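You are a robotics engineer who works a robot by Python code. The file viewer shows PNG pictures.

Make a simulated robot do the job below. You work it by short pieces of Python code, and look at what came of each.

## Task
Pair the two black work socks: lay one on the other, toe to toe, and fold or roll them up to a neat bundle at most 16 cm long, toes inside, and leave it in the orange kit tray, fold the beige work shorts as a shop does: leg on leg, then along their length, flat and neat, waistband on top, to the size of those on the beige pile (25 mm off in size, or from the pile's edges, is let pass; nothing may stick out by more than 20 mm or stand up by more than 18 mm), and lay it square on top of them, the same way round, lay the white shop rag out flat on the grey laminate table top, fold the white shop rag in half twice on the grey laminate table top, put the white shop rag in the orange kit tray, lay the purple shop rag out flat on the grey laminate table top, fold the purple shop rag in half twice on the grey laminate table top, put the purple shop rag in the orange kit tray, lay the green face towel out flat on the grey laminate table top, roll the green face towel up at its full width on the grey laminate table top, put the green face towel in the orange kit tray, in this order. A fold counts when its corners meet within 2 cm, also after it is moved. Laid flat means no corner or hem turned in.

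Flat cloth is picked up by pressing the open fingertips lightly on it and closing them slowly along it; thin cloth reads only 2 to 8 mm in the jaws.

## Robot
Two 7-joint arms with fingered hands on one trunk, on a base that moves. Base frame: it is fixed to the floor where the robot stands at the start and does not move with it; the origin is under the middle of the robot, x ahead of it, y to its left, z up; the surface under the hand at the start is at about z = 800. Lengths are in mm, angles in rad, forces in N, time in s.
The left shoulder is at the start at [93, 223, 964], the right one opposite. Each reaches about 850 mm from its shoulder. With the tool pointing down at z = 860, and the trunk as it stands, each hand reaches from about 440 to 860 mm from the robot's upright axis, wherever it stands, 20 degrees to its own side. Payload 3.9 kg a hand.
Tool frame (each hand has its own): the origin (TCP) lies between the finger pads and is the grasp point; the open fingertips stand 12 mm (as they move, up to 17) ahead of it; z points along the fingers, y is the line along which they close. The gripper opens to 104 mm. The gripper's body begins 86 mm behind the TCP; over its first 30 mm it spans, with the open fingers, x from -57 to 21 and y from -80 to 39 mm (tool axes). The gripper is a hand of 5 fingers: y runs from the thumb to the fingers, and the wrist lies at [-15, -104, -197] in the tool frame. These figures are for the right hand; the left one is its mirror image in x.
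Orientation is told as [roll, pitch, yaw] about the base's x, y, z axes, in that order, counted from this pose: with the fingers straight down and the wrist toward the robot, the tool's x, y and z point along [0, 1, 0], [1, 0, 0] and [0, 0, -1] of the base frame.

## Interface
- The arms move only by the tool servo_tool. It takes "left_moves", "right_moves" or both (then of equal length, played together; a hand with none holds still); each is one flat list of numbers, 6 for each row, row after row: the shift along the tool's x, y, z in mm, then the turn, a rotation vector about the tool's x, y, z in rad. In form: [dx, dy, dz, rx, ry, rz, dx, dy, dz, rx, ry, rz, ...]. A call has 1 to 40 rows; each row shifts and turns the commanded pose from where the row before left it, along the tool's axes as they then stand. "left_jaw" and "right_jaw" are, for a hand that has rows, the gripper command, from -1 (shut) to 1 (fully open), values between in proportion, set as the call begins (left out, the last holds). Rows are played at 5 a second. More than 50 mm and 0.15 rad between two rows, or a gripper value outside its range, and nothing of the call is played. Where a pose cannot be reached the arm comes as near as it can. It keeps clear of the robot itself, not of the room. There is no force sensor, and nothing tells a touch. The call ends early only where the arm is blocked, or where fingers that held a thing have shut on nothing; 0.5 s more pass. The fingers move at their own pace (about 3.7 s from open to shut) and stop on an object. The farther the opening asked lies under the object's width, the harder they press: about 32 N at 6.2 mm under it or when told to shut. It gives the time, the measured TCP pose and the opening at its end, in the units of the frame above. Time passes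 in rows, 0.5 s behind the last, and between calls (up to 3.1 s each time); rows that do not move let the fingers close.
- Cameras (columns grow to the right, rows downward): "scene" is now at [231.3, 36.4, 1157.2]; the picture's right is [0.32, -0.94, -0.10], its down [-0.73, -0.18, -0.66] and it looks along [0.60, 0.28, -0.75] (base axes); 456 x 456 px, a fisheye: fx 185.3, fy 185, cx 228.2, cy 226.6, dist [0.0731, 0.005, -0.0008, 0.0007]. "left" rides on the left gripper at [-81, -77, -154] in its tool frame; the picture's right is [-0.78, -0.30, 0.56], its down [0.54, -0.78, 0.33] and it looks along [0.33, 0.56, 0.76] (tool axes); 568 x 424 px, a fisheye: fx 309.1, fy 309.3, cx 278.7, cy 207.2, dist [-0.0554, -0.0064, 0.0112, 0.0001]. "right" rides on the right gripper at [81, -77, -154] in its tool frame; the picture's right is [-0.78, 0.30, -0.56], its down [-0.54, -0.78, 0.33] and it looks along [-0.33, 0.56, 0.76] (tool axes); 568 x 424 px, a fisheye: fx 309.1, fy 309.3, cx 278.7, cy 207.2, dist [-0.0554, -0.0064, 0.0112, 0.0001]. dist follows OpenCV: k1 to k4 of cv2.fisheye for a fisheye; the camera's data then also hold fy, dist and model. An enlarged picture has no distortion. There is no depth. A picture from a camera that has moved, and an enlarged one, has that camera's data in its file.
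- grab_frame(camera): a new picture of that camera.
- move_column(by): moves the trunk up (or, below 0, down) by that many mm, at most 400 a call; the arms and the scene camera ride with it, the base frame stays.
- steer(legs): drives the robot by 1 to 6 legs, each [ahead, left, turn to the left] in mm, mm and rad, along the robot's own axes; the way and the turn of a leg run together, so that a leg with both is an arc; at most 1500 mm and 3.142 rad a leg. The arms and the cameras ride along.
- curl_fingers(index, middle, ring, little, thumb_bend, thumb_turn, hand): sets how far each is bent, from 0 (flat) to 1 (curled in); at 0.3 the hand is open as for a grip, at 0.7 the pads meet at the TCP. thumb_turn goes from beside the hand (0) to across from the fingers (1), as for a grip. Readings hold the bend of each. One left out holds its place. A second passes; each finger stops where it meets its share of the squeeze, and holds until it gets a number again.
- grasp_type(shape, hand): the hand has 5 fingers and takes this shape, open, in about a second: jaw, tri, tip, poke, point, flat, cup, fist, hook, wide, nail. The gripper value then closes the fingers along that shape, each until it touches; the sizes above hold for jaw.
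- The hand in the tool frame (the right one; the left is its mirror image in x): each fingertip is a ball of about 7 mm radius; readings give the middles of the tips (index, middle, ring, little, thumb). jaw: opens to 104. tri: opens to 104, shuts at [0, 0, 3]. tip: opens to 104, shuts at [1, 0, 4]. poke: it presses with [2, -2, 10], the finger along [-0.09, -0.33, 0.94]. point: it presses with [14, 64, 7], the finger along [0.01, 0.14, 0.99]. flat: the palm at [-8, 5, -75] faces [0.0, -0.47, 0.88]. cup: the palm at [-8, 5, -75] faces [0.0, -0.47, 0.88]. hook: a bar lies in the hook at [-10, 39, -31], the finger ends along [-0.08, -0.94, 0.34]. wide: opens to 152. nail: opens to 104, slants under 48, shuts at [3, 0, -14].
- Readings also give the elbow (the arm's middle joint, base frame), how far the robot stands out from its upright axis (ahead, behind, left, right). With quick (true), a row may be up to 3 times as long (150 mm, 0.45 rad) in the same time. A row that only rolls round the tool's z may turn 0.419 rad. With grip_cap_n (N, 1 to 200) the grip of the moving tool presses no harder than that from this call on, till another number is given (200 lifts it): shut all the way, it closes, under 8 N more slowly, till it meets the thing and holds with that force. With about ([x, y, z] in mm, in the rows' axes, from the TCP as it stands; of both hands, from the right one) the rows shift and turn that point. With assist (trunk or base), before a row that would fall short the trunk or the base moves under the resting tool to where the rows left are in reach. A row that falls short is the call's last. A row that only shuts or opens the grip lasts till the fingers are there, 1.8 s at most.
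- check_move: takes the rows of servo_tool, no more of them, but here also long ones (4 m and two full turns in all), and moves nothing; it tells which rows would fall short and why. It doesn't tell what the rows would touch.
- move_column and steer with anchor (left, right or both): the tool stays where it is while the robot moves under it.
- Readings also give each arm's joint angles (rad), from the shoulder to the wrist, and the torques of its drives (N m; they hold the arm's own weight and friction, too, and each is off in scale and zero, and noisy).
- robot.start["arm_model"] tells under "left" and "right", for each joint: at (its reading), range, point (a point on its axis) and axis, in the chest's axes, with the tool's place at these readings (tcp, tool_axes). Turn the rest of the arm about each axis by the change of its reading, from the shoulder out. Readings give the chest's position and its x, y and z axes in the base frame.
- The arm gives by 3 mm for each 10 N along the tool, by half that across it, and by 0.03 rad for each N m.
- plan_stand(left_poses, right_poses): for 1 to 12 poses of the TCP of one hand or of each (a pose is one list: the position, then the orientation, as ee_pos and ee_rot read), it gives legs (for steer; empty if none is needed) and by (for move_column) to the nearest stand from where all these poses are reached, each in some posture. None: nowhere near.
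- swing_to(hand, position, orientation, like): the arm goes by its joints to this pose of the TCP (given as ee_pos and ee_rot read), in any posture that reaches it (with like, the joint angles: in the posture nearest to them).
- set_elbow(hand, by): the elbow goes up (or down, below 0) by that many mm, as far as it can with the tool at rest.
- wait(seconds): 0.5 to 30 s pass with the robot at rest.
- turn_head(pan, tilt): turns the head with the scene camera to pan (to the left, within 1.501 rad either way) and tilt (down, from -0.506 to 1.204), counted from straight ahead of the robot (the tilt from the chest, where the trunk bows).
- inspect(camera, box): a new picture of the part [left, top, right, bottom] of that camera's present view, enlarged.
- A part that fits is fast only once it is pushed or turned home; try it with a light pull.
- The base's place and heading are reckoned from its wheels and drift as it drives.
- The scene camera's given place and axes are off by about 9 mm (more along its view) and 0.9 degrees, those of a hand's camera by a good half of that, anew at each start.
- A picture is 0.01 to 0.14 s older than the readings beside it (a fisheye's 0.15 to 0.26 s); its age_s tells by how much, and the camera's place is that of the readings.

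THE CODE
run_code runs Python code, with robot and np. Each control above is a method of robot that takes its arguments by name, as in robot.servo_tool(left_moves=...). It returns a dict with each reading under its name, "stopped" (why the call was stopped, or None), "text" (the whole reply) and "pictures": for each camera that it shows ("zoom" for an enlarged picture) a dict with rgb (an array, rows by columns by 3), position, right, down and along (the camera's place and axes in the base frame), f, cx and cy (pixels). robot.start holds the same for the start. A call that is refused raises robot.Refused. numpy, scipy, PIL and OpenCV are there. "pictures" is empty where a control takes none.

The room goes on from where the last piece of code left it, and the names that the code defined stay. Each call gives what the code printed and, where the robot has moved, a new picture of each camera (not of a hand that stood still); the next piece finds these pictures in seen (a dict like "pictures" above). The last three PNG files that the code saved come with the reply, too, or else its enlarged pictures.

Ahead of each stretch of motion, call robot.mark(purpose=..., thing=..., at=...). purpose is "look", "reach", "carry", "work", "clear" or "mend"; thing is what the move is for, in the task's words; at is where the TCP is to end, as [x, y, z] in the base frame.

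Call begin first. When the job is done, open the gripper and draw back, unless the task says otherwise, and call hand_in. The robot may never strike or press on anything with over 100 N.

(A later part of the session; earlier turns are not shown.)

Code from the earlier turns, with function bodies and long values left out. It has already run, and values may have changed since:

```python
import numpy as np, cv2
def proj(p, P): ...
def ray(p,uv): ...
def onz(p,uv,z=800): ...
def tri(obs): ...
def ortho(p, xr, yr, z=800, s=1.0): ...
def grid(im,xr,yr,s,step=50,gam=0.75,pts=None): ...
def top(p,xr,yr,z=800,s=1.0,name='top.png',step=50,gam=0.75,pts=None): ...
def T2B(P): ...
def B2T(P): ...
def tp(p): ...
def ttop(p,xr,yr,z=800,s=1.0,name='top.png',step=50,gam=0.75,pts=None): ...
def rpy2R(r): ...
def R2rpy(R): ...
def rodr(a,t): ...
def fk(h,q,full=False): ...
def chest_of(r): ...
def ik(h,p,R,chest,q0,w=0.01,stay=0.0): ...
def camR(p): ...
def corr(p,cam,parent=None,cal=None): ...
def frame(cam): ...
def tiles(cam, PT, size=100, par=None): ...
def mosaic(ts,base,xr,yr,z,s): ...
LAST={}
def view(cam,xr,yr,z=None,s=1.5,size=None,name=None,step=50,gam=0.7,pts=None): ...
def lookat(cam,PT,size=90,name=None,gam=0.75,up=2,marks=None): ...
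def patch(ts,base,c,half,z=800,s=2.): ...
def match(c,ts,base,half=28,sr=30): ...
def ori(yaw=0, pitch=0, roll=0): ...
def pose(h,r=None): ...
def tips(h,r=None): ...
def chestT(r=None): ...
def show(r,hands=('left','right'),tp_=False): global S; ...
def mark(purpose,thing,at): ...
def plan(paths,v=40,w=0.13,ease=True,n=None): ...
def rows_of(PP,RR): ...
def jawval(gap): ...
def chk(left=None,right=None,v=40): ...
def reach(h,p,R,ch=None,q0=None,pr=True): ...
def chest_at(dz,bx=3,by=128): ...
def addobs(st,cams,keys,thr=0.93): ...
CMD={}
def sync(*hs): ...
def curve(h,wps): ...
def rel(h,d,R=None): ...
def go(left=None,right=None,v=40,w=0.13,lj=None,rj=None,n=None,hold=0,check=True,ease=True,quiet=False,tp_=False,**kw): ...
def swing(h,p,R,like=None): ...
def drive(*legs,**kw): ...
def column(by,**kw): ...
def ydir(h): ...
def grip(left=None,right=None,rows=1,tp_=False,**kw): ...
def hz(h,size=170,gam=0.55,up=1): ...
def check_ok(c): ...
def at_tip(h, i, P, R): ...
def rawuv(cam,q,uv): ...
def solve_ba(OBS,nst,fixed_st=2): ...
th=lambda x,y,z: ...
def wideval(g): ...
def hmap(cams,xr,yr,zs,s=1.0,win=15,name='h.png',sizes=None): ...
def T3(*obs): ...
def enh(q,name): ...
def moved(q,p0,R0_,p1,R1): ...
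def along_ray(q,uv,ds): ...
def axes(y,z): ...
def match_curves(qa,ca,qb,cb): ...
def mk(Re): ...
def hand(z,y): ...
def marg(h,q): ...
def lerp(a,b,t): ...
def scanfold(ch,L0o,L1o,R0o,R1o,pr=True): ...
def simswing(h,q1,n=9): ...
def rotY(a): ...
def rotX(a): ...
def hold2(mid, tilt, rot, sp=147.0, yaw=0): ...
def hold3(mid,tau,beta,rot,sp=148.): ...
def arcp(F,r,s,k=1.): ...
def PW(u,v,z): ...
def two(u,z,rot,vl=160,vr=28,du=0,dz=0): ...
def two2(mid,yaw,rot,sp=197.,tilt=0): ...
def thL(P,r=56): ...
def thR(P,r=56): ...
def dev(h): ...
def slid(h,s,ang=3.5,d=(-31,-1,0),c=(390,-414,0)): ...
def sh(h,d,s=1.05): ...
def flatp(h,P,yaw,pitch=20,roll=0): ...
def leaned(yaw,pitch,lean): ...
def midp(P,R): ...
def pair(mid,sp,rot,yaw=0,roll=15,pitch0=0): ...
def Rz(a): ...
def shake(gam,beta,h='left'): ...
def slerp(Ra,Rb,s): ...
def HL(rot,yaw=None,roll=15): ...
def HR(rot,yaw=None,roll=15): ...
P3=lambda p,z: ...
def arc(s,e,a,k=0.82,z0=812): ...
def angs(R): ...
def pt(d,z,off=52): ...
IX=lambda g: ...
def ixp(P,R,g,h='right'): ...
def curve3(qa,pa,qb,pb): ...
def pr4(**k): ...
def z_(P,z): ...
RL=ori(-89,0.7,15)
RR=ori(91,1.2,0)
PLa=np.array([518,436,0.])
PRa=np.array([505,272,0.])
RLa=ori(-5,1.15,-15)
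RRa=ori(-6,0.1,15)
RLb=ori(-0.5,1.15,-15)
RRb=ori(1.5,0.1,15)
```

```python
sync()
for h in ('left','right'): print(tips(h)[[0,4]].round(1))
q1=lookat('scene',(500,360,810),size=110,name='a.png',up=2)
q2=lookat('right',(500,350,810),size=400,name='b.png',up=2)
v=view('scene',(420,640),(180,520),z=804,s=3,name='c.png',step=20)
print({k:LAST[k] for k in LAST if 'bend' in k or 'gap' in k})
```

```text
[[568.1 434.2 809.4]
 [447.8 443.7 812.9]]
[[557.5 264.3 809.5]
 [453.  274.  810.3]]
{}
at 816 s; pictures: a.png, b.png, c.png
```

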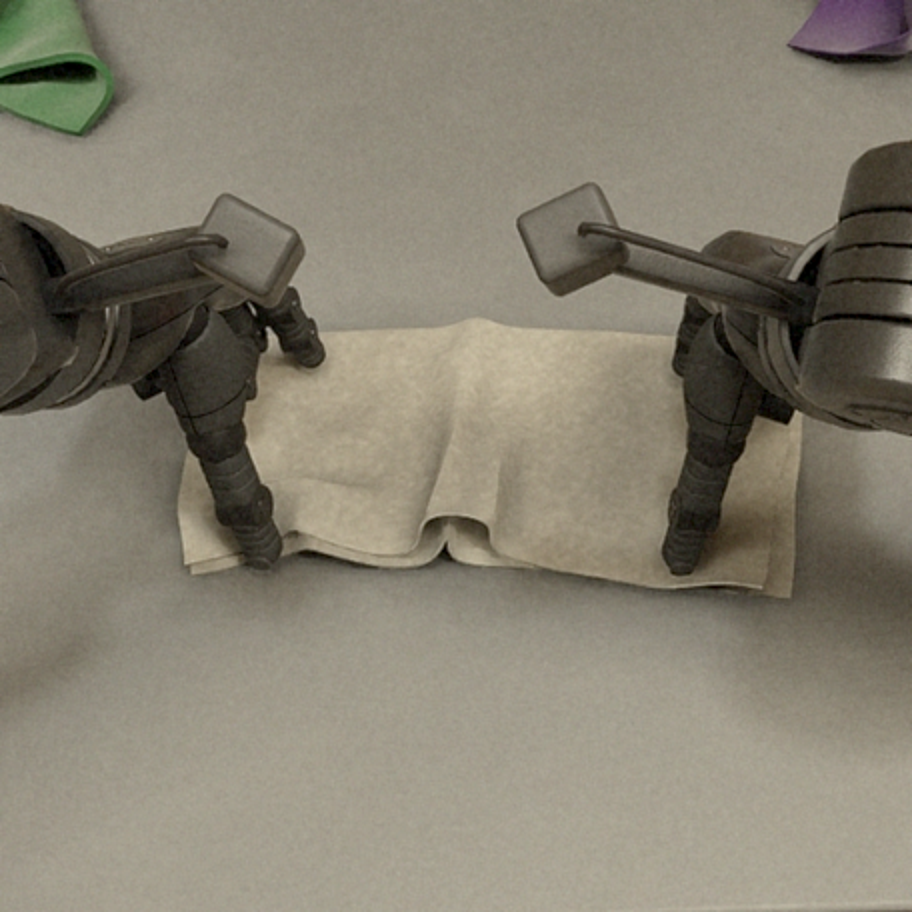

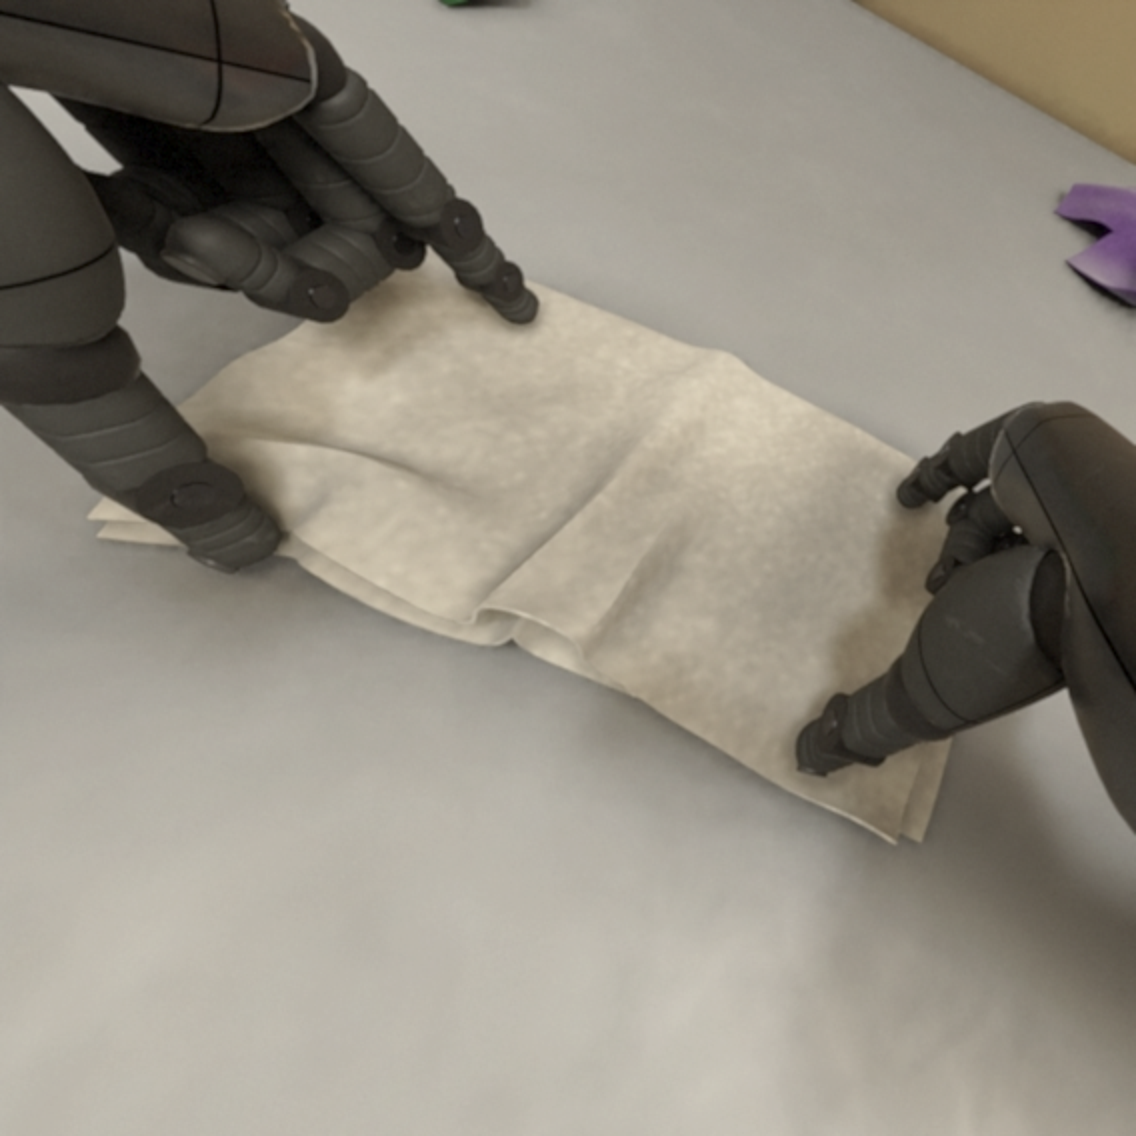

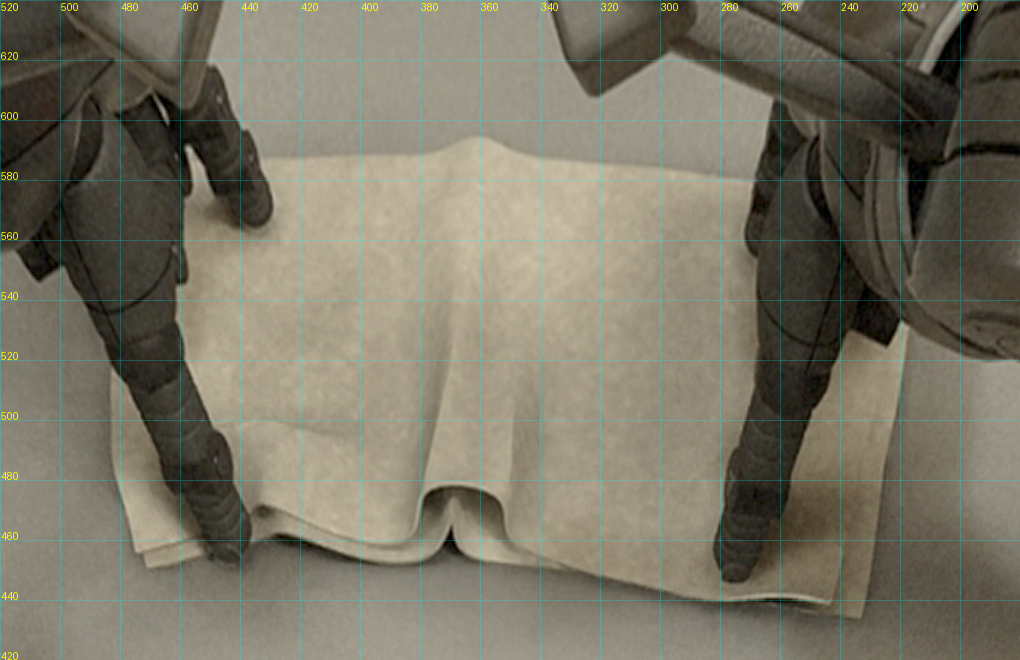

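```python
RLa=ori(-23,0.8,-15)
mark('mend','white shop rag',midp([523,426,812],RLa)[0])
r=go(left=[midp([517,438,828],ori(-6,1,-15)),midp([523,428,828],RLa),midp([523,426,820],RLa)],v=14,lj=1,hold=3,grip_cap_n=12)
print(tips('left')[[0,4]].round(1))
q1=lookat('scene',(500,360,810),size=110,name='a.png',up=2)
```

```text
t 818.3 stopped None baseT [-28. 310.] 0.001
  left [523.  426.5 823.6] ypr [-22.8   0.9 -15.2] gap 95.9 q [ 1.46  0.82 -1.46  1.75  1.23 -0.84  0.68] el [ 250.  758. 1025.]
[[576.9 403.3 821.9]
 [467.2 449.8 822.1]]
at 819 s; pictures: scene, right, left, a.png
```

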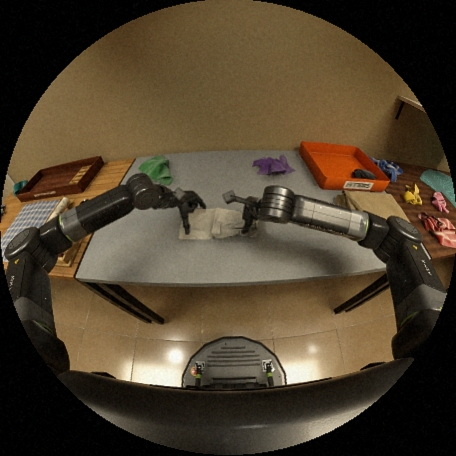

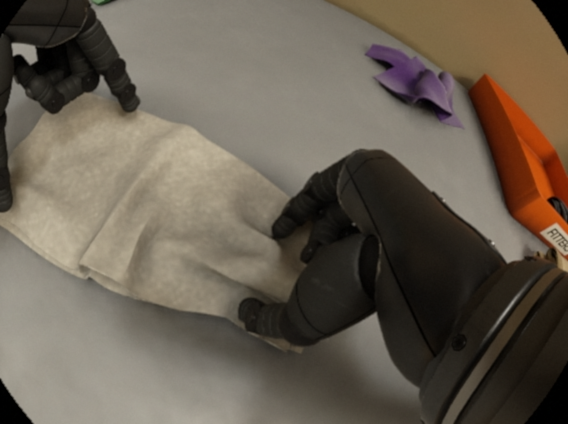

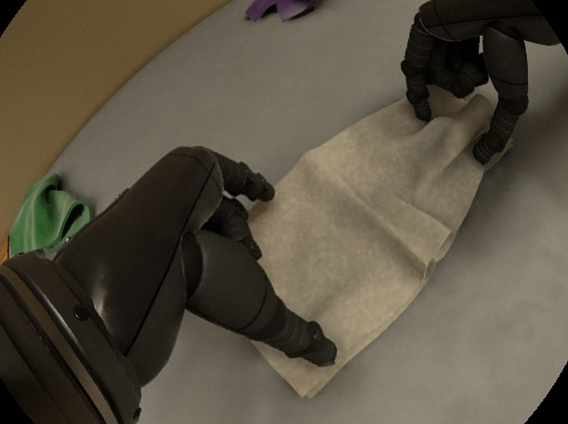

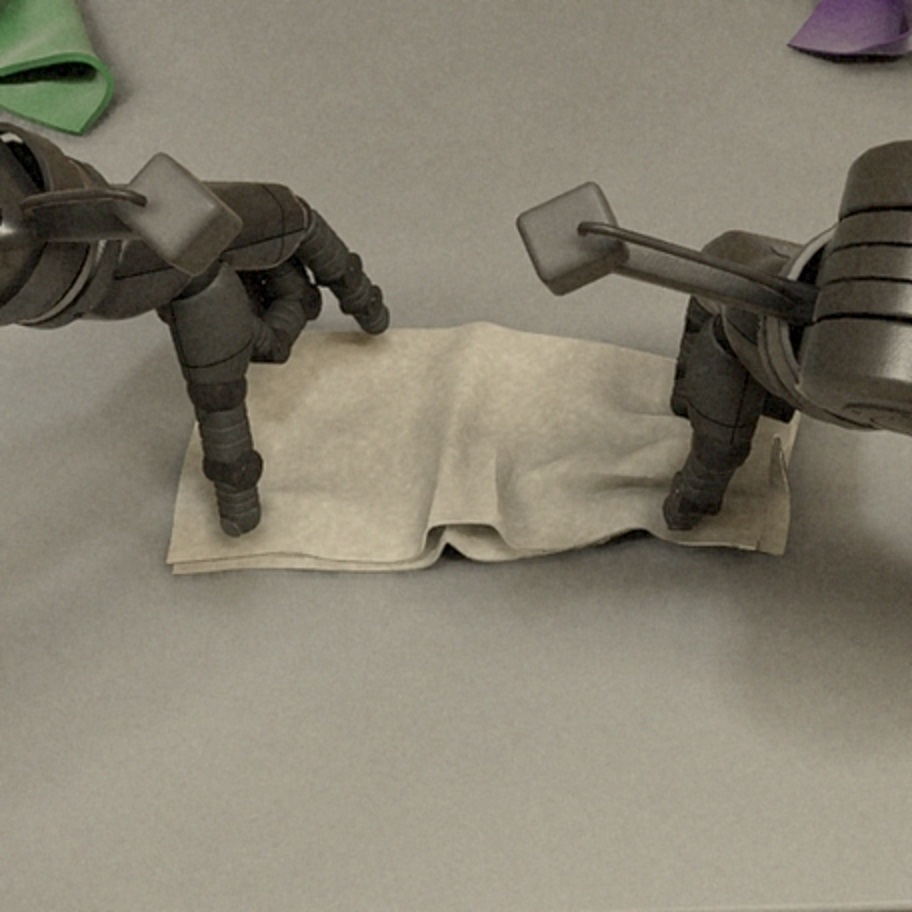

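```python
print(tips('right')[[0,4]].round(1), pose('right')[0].round(1), CMD['right'][0].round(1))
pR,RRn=pose('right')
mark('mend','white shop rag',midp([523,426,809],RLa)[0])
try:
    r=go(left=[midp([523,426,808.2],RLa)],right=[(pR+[0,0,0.3],RRn)],n=3,lj=1,rj=1,hold=5)
except Exception as e: print(e); sync()
for h in ('left','right'): print(tips(h)[[0,4]].round(1))
q1=lookat('scene',(500,360,810),size=110,name='a.png',up=2)
```

```text
[[533.1 266.5 811. ]
 [472.6 272.  811.1]] [505.2 268.3 813.8] [505.5 268.  813.4]
t 820.7 stopped None baseT [-28. 310.] 0.001
  left [522.9 426.4 811.9] ypr [-22.8   0.8 -15.2] gap 93.9 q [ 1.44  0.81 -1.47  1.74  1.21 -0.83  0.68] el [ 250.  757. 1019.]
  right [505.2 268.4 814. ] ypr [-5.3  0.2 14.6] gap 97.2 q [ 1.36  0.56 -1.41  1.89  0.68 -1.31  1.53] el [291. -72. 988.]
[[576.7 403.2 810.1]
 [468.7 448.9 810.7]]
[[562.2 263.6 811.5]
 [446.4 274.5 813. ]]
at 821 s; pictures: scene, right, left, a.png
```

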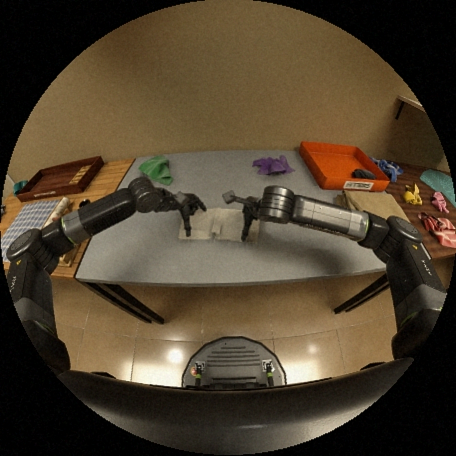

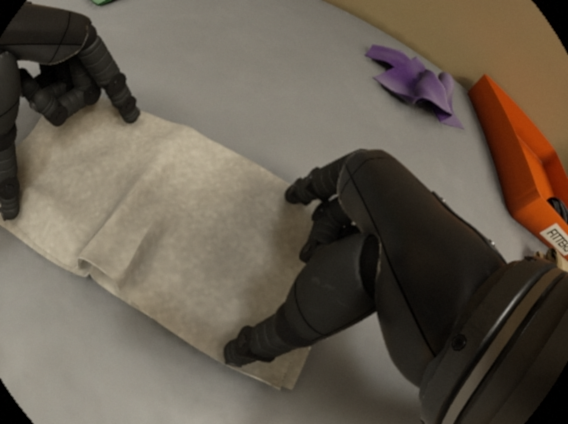

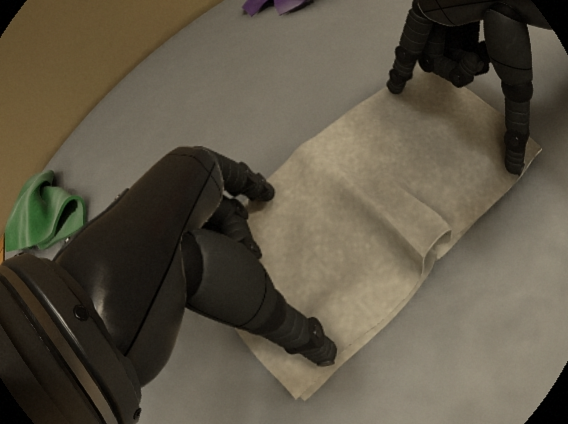

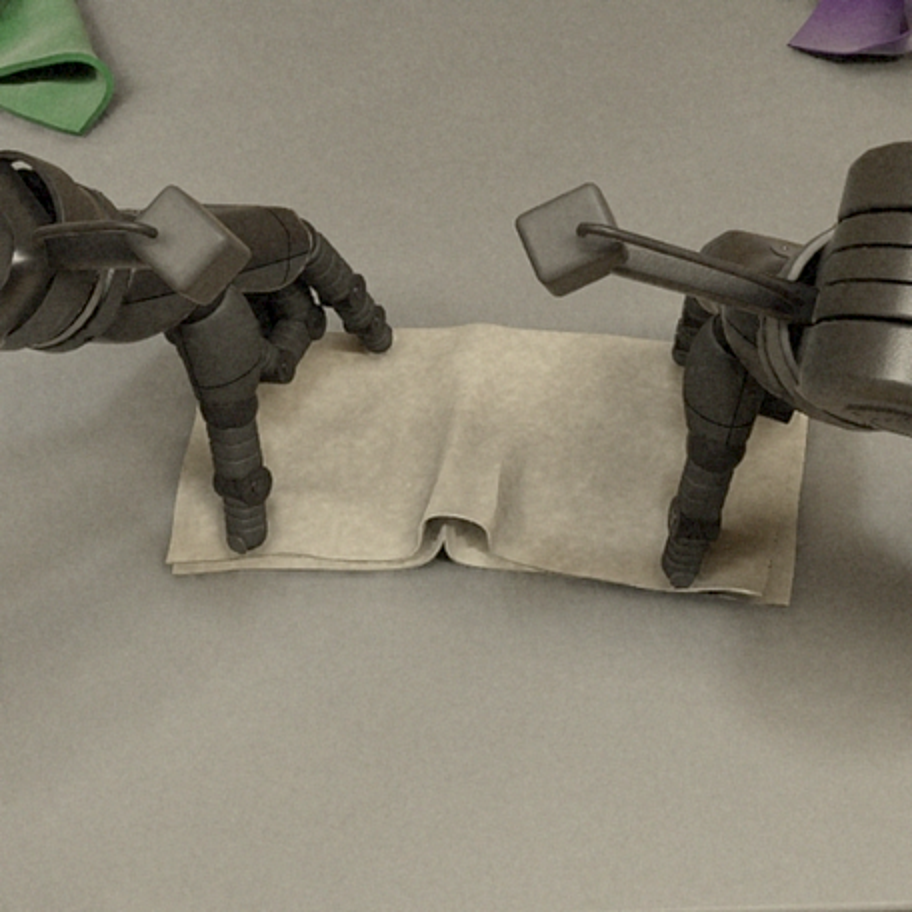

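```python
p0=pose('right')[0]
RRb=ori(-5.3,0.9,15); RRc=ori(3,0.9,15)
mark('mend','white shop rag',[505,254,811.5])
try:
    r=go(right=[(np.array([505.3,268.3,811.5]),RRb),(np.array([505.3,261,811.5]),slerp(RRb,RRc,.5)),(np.array([505.3,253,811.5]),RRc)],
     left=[midp([523,426,808.2],RLa),midp([518,432,808.2],RLa),midp([512,439,808.2],RLa)],n=8,lj=1,rj=1,hold=2)
except Exception as e: print(e); sync()
for h in ('left','right'): print(tips(h)[[0,4]].round(1))
q1=lookat('scene',(500,360,810),size=110,name='a.png',up=2)
q2=lookat('right',(500,350,810),size=400,name='b.png',up=2)
```

```text
t 824.1 stopped None baseT [-28. 310.] 0.001
  left [512.4 439.7 812.2] ypr [-22.8   0.8 -15.2] gap 91.4 q [ 1.45  0.86 -1.49  1.78  1.22 -0.81  0.68] el [ 239.  770. 1025.]
  right [505.5 252.4 812.1] ypr [ 2.9  0.7 14.9] gap 93.0 q [ 1.36  0.65 -1.4   1.89  0.75 -1.16  1.36] el [277. -96. 992.]
[[566.2 416.5 810.4]
 [457.2 462.3 810.3]]
[[562.6 255.9 810. ]
 [449.3 249.8 809. ]]
at 825 s; pictures: scene, right, left, a.png, b.png
```

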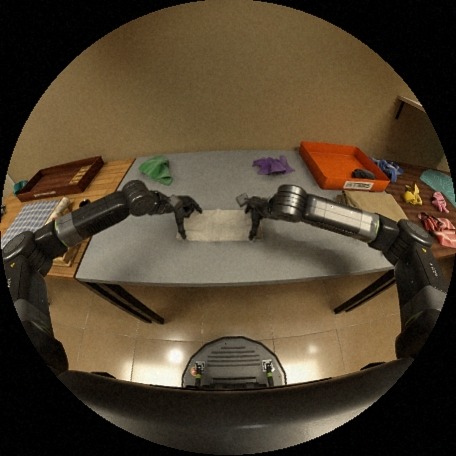

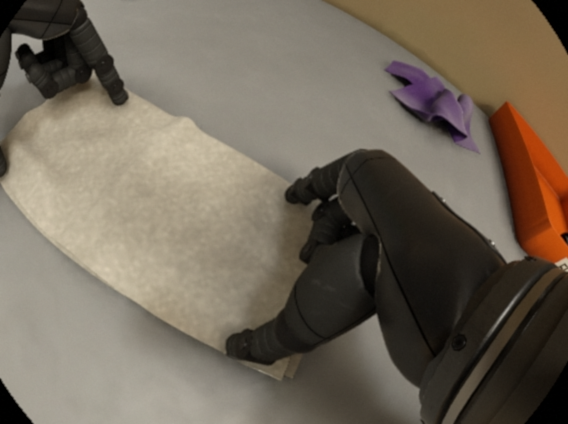

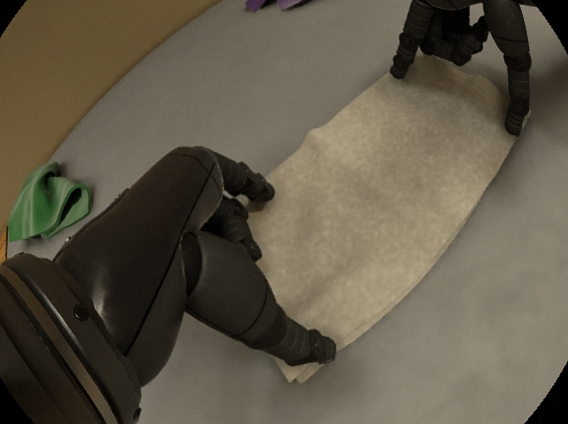

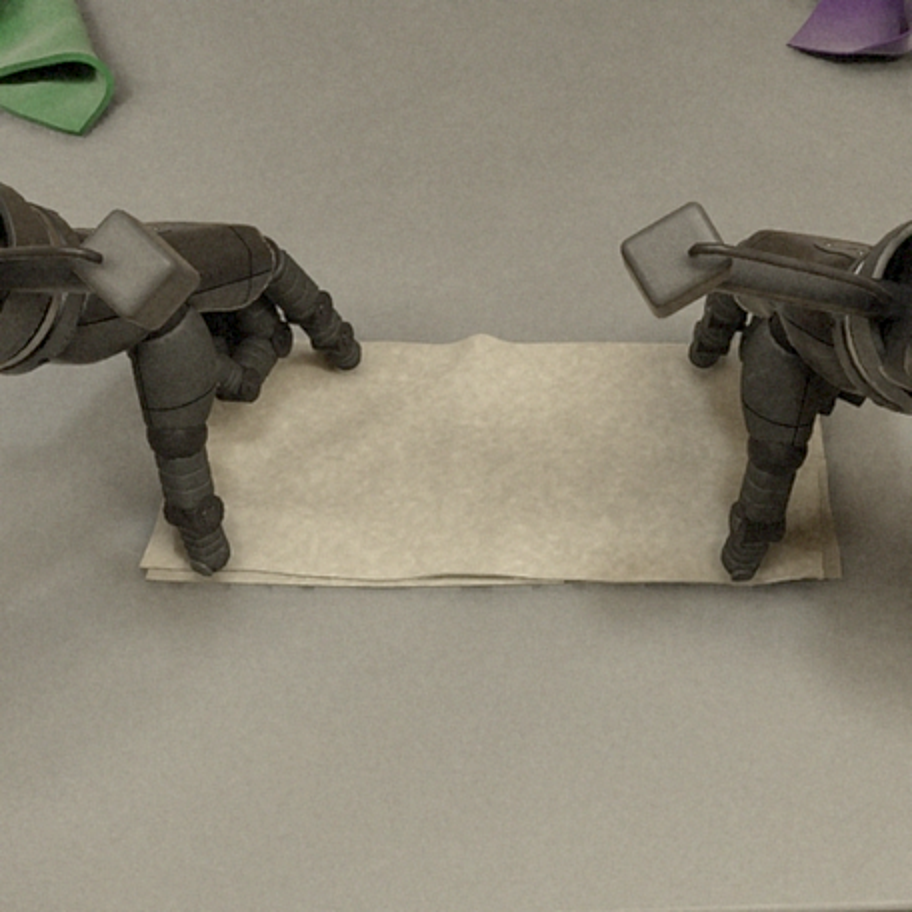

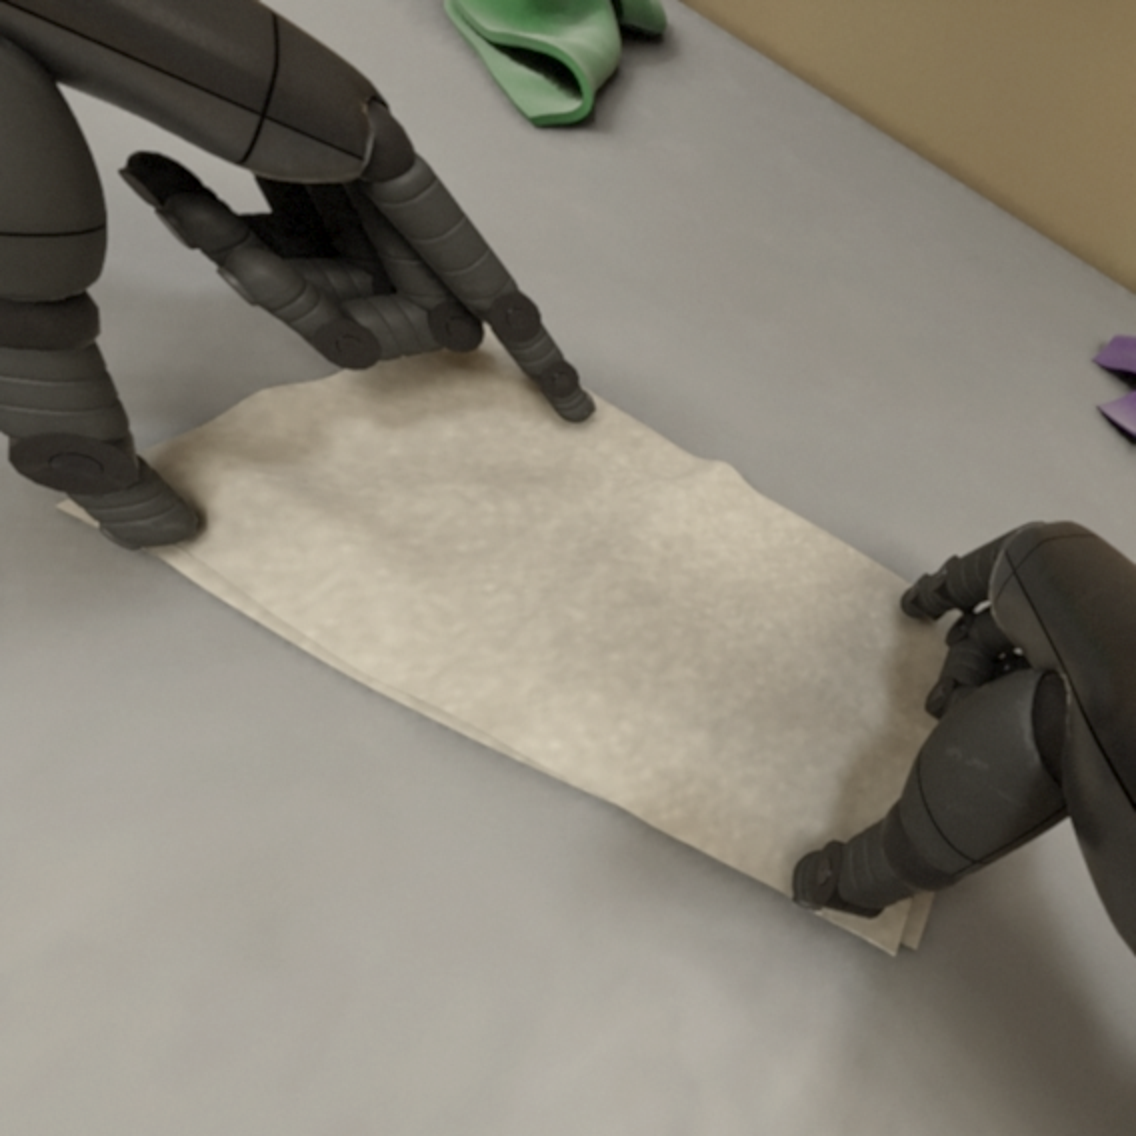

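```python
v=view('scene',(260,620),(160,540),z=801,s=2.6,name='a.png',step=20)
q1=lookat('scene',(305,360,795),size=40,name='b.png',up=2)
v=view('left',(260,620),(160,540),z=801,s=2.6,name='c.png',step=20)
ch=chest_at(100,-190,310)
for h,P,R_ in [('right',(296,222,805),ori(80,20,-10)),('right',(296,355,935),ori(90,5,-10)),('right',(296,485,815),ori(95,-15,-10)),('left',(410,222,810),ori(-90,-5,0)),('left',(410,355,935),ori(-90,5,0)),('left',(410,485,820),ori(-90,25,0))]:
    reach(h,midp(np.array(P),R_)[0],R_,ch)
```

```text
right [295. 221. 808.] [ 80.  20. -10.] q [ 0.82  0.78 -0.77  1.89  1.5  -0.91 -0.76] err 0.0 0.0 el [  26. -136.  896.]
right [295. 355. 938.] [ 90.   5. -10.] q [ 1.58  0.44 -1.24  1.72  1.57 -1.11 -0.38] err 0.0 0.0 el [ 167.  -37. 1042.]
right [295. 486. 818.] [ 95. -15. -10.] q [ 1.57 -0.13 -1.5   1.18  1.4  -1.18 -0.43] err 0.0 0.0 el [ 182.  148. 1031.]
left [410. 222. 813.] [-90.  -5.   0.] q [ 1.51 -0.06 -1.28  0.69  1.65 -1.24 -0.93] err 0.0 0.0 el [ 184.  492. 1018.]
left [410. 355. 938.] [-90.   5.   0.] q [ 1.6   0.36 -1.14  1.04  1.86 -1.4  -0.92] err 0.0 0.0 el [ 175.  630. 1050.]
left [410. 486. 823.] [-90.  25.  -0.] q [ 1.19  0.52 -0.74  0.86  1.95 -1.51 -1.45] err 0.0 0.0 el [123. 684. 947.]
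at 832 s; pictures: a.png, b.png, c.png
```

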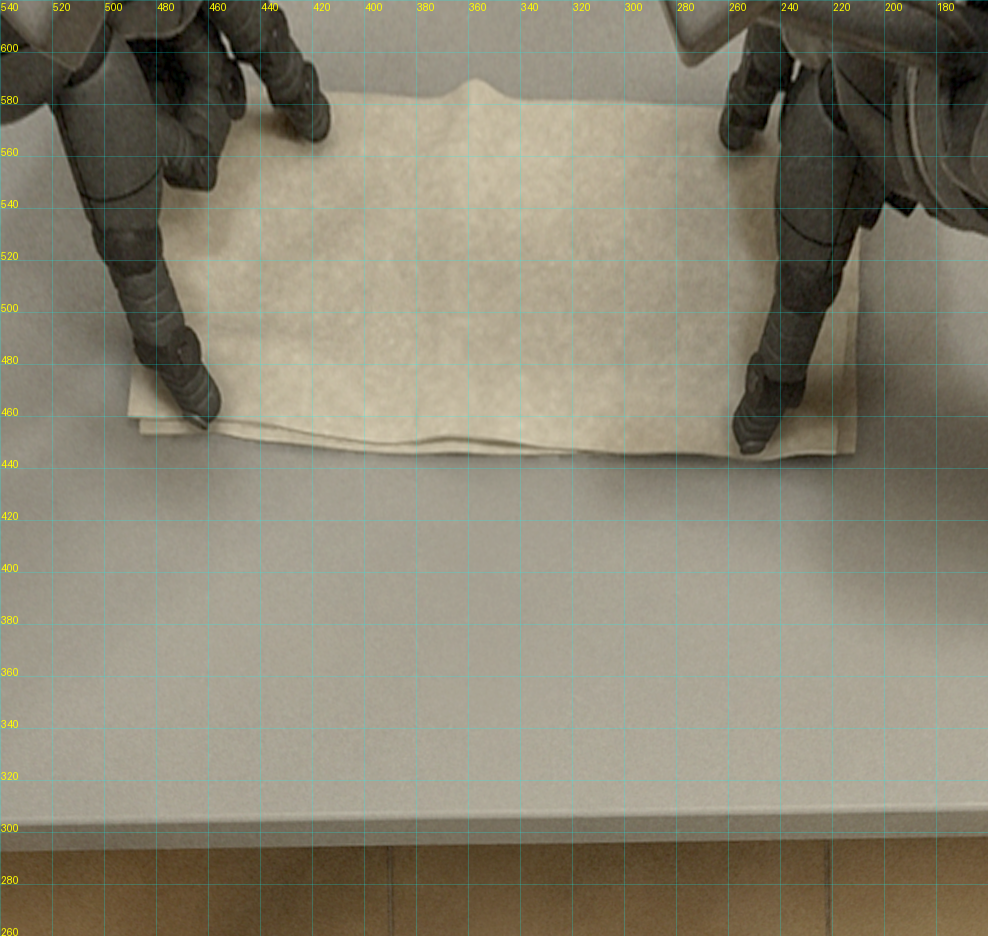

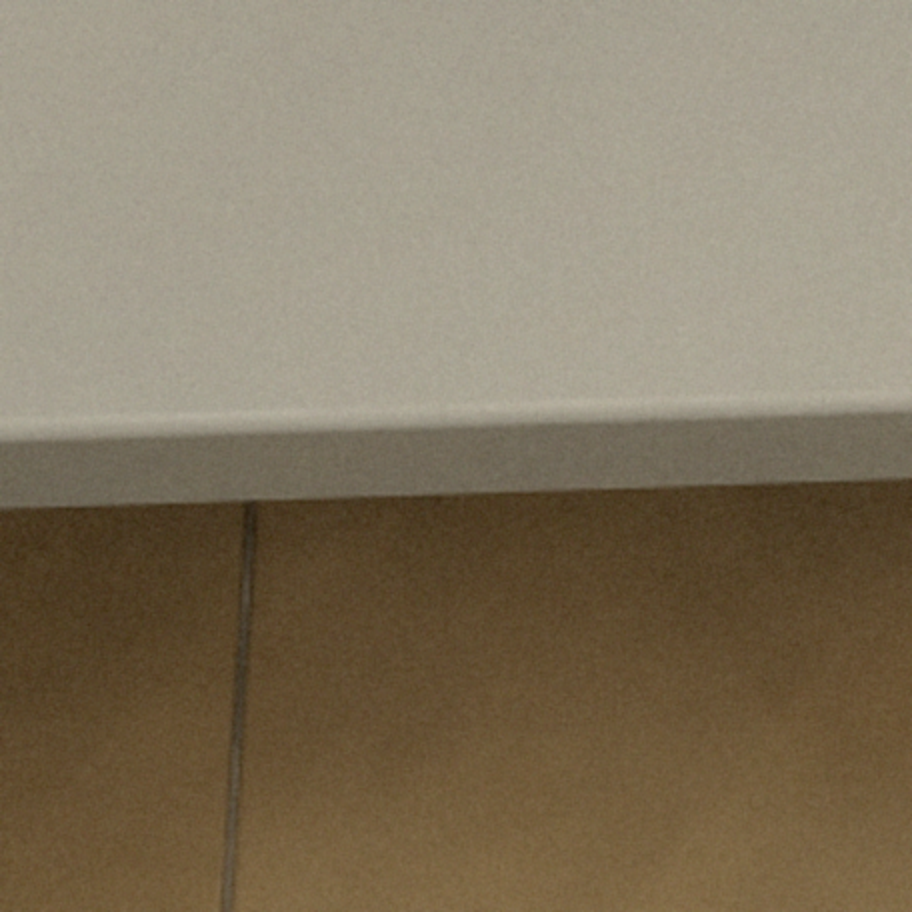

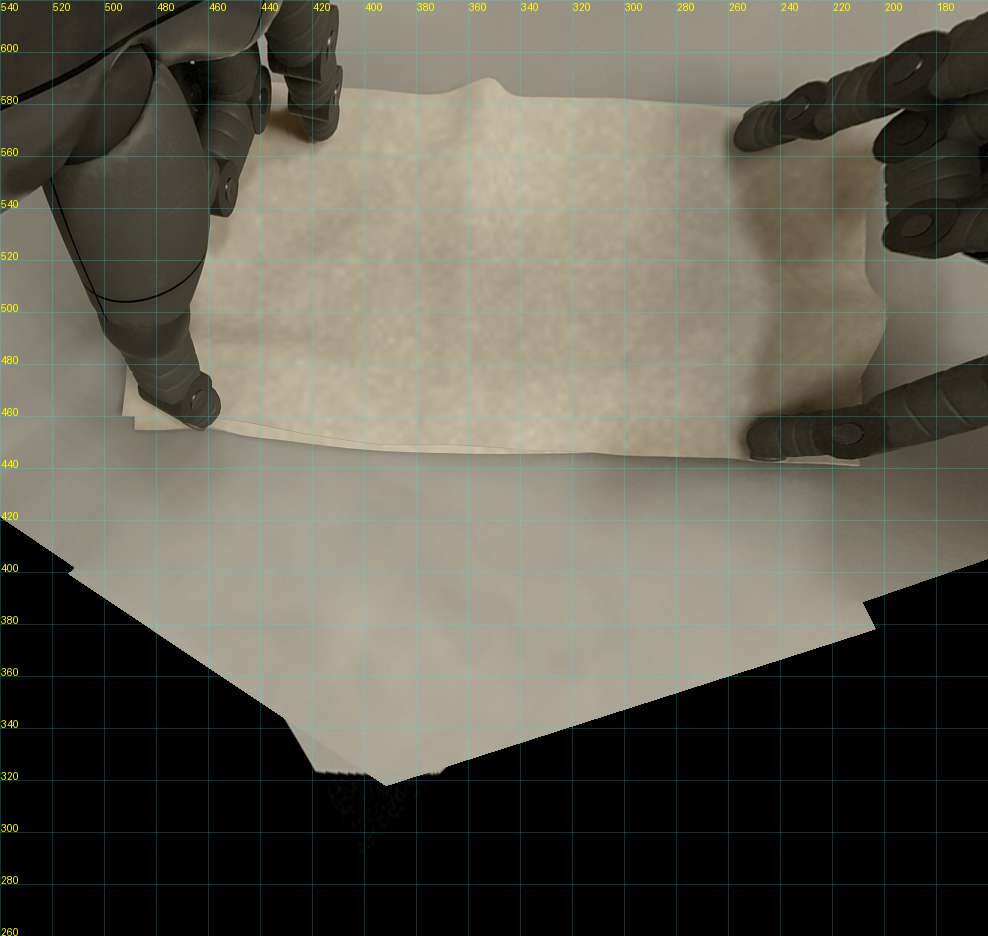

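```python
RLa=ori(-23,7,-15); RRa=ori(3,7,15)
mark('carry','white shop rag',[380,252,818])
r=go(left=[at_tip('left',4,[459,462,820],RLa),at_tip('left',4,[482,456,820],RLa),at_tip('left',4,[484,455,809.3],RLa)],
     right=[at_tip('right',4,[451,250,820],RRa),at_tip('right',4,[478,250,820],RRa),at_tip('right',4,[480,250,809.8],RRa)],v=14,lj=1,rj=1,hold=1,quiet=True)
for h in ('left','right'): print(tips(h)[[0,4]].round(1))
q1=lookat('scene',(500,360,810),size=110,name='a.png',up=2)
```

```text
[[592.3 409.2 823.2]
 [484.3 455.6 808.7]]
[[592.1 255.8 823.6]
 [477.  249.3 810.5]]
at 834 s; pictures: scene, right, left, a.png
```

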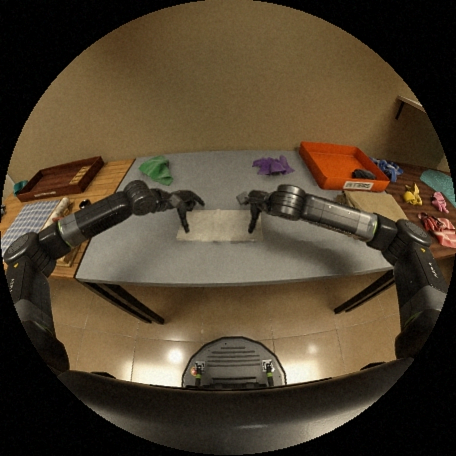

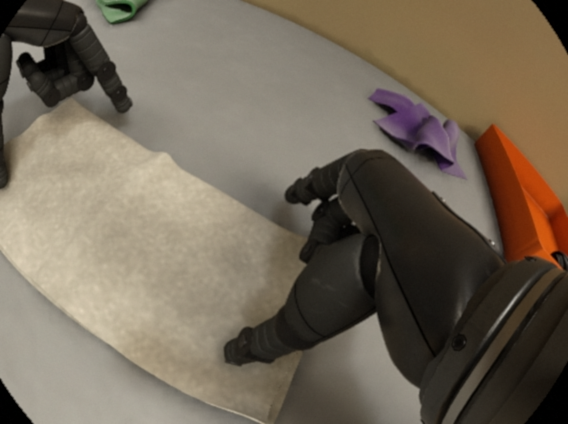

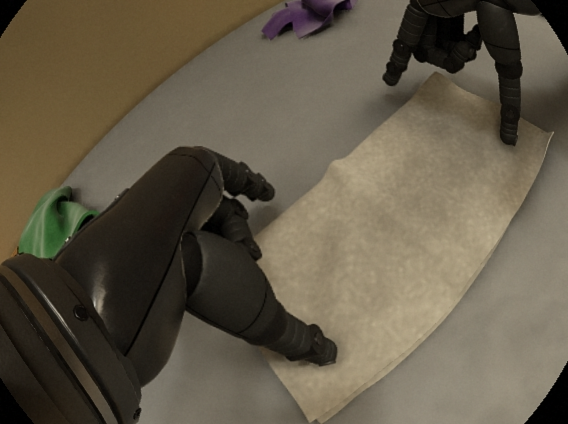

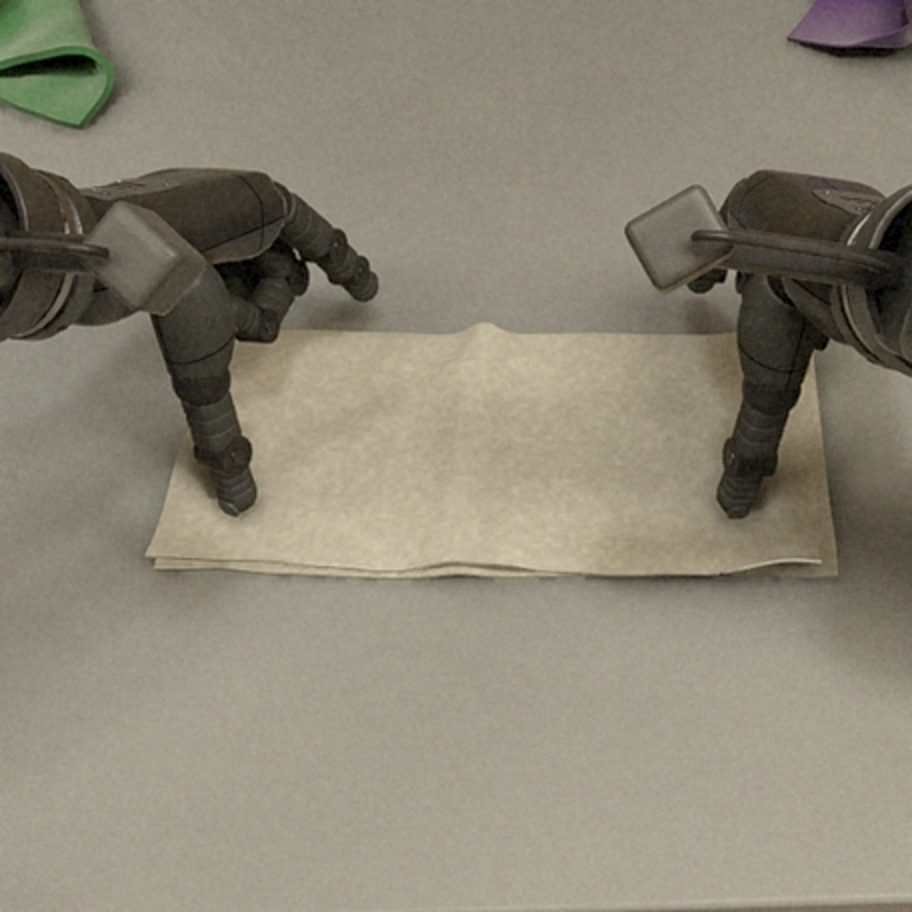

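```python
pL,RLc=CMD['left']; pR,RRc=CMD['right']
r=go(left=[(pL+[0,2,0.3],RLc)],right=[(pR+[0,-1,-1.0],RRc)],n=1,lj=1,rj=1,quiet=True)
mark('carry','white shop rag',pR+[-160,0,0])
r=drive([-160,0,0]); sync()
for h in ('left','right'): print(tips(h)[[0,4]].round(1))
v=view('scene',(260,480),(180,520),z=803,s=3,name='a.png',step=20)
q1=lookat('scene',(340,350,805),size=110,name='b.png',up=2)
```

```text
t 838.3 stopped None baseT [-190.  311.] 0.011
  left [378.4 435.8 817.7] ypr [-22.9   7.2 -15. ] gap 97.7 q [ 1.42  0.85 -1.47  1.74  1.15 -0.71  0.66] el [  78.  765. 1018.]
  right [375.8 252.8 817.9] ypr [ 3.2  6.9 15. ] gap 97.1 q [ 1.36  0.64 -1.41  1.84  0.64 -1.08  1.36] el [119. -92. 991.]
[[432.  412.5 822.4]
 [324.7 458.6 808.5]]
[[432.8 256.5 822. ]
 [316.6 249.9 808.4]]
at 840 s; pictures: scene, right, left, a.png, b.png
```

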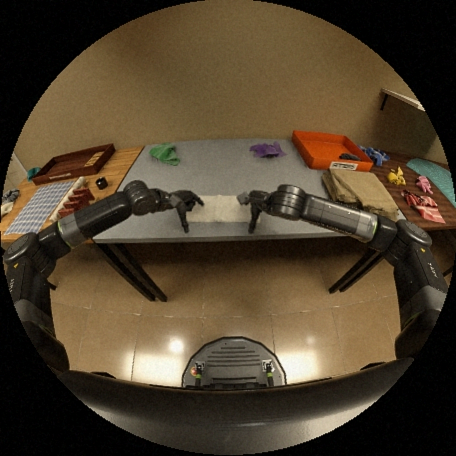

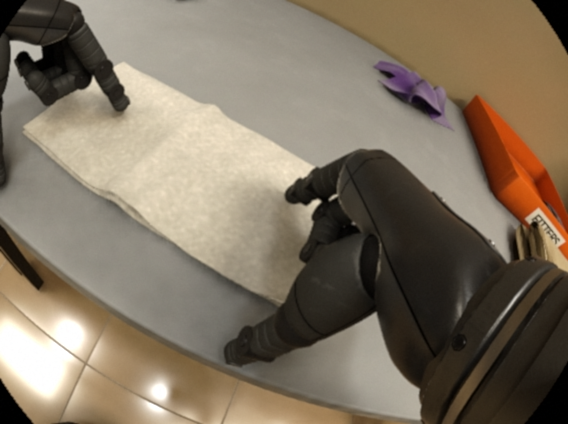

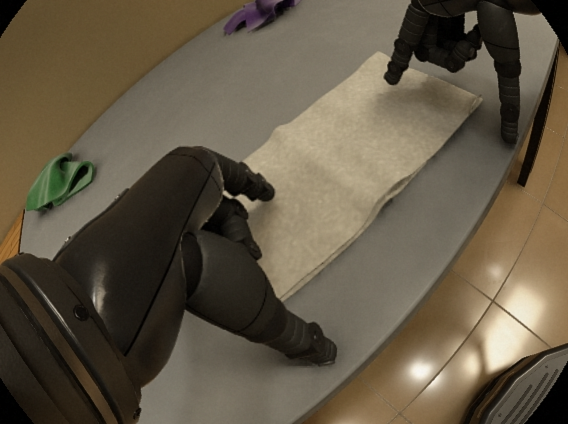

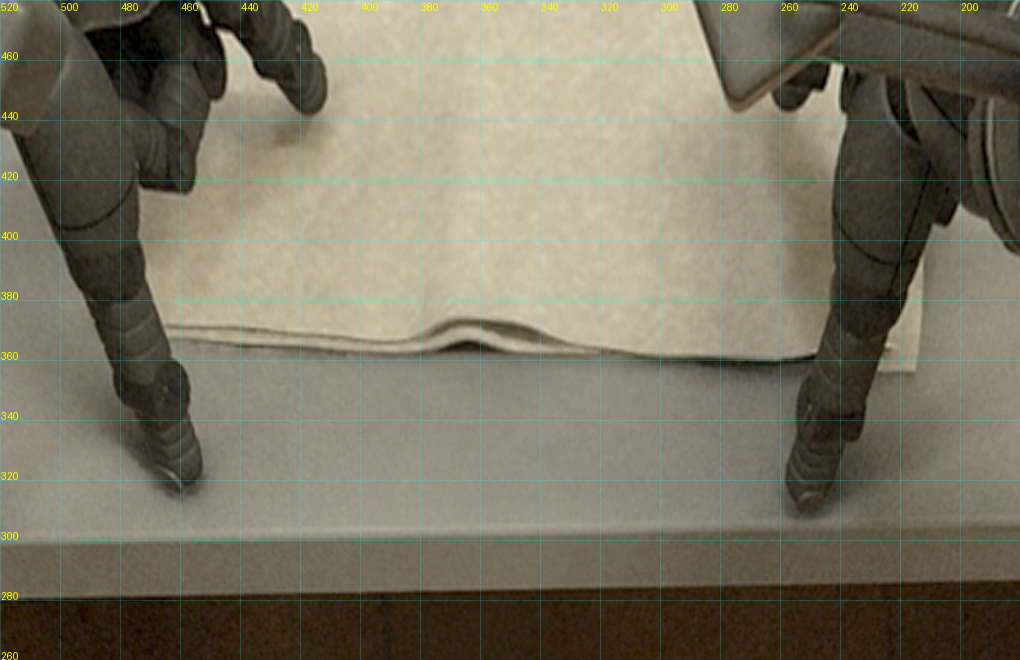

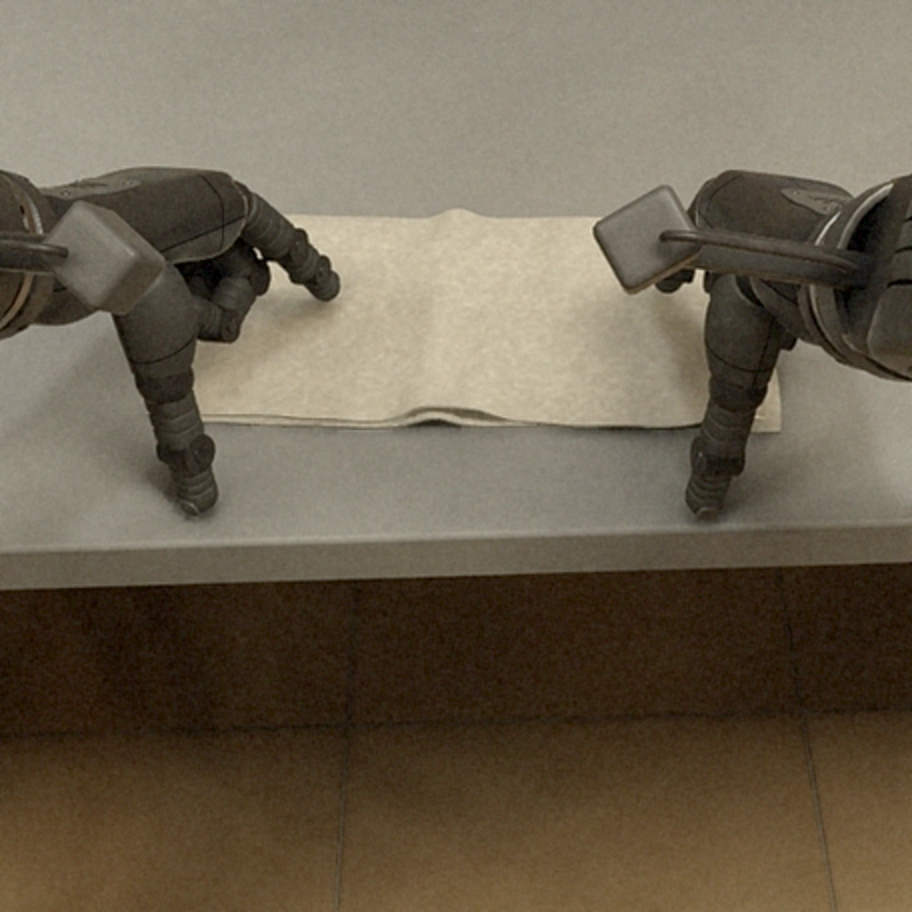

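```python
RLa=ori(-10,-7,-15); RRa=ori(3,-7,15)
mark('carry','white shop rag',[300,252,818])
r=go(left=[at_tip('left',0,[430,430,826],ori(-16,0,-15)),at_tip('left',0,[425,448,820],RLa),at_tip('left',0,[424,450,809.3],RLa)],
     right=[at_tip('right',0,[428,256,826],ori(3,0,15)),at_tip('right',0,[421,254,820],RRa),at_tip('right',0,[420,254,809.8],RRa)],v=14,lj=1,rj=1,hold=1,quiet=True)
for h in ('left','right'): print(tips(h)[[0,4]].round(1))
pL,RLc=CMD['left']; pR,RRc=CMD['right']
r=go(left=[(pL+[-82,3,0],RLc)],right=[(pR+[-74,-2,0],RRc)],n=7,lj=1,rj=1,hold=2,quiet=True)
for h in ('left','right'): print(tips(h)[[0,4]].round(1))
v=view('scene',(260,480),(180,520),z=803,s=3,name='a.png',step=20)
q1=lookat('scene',(340,350,805),size=110,name='b.png',up=2)
```

```text
[[424.2 449.9 809.9]
 [309.2 470.4 823.9]]
[[419.8 254.  810.1]
 [303.7 247.6 824.2]]
[[341.5 452.4 809.5]
 [226.6 472.7 824.1]]
[[346.  252.  810. ]
 [229.8 245.9 823.8]]
at 845 s; pictures: scene, right, left, a.png, b.png
```

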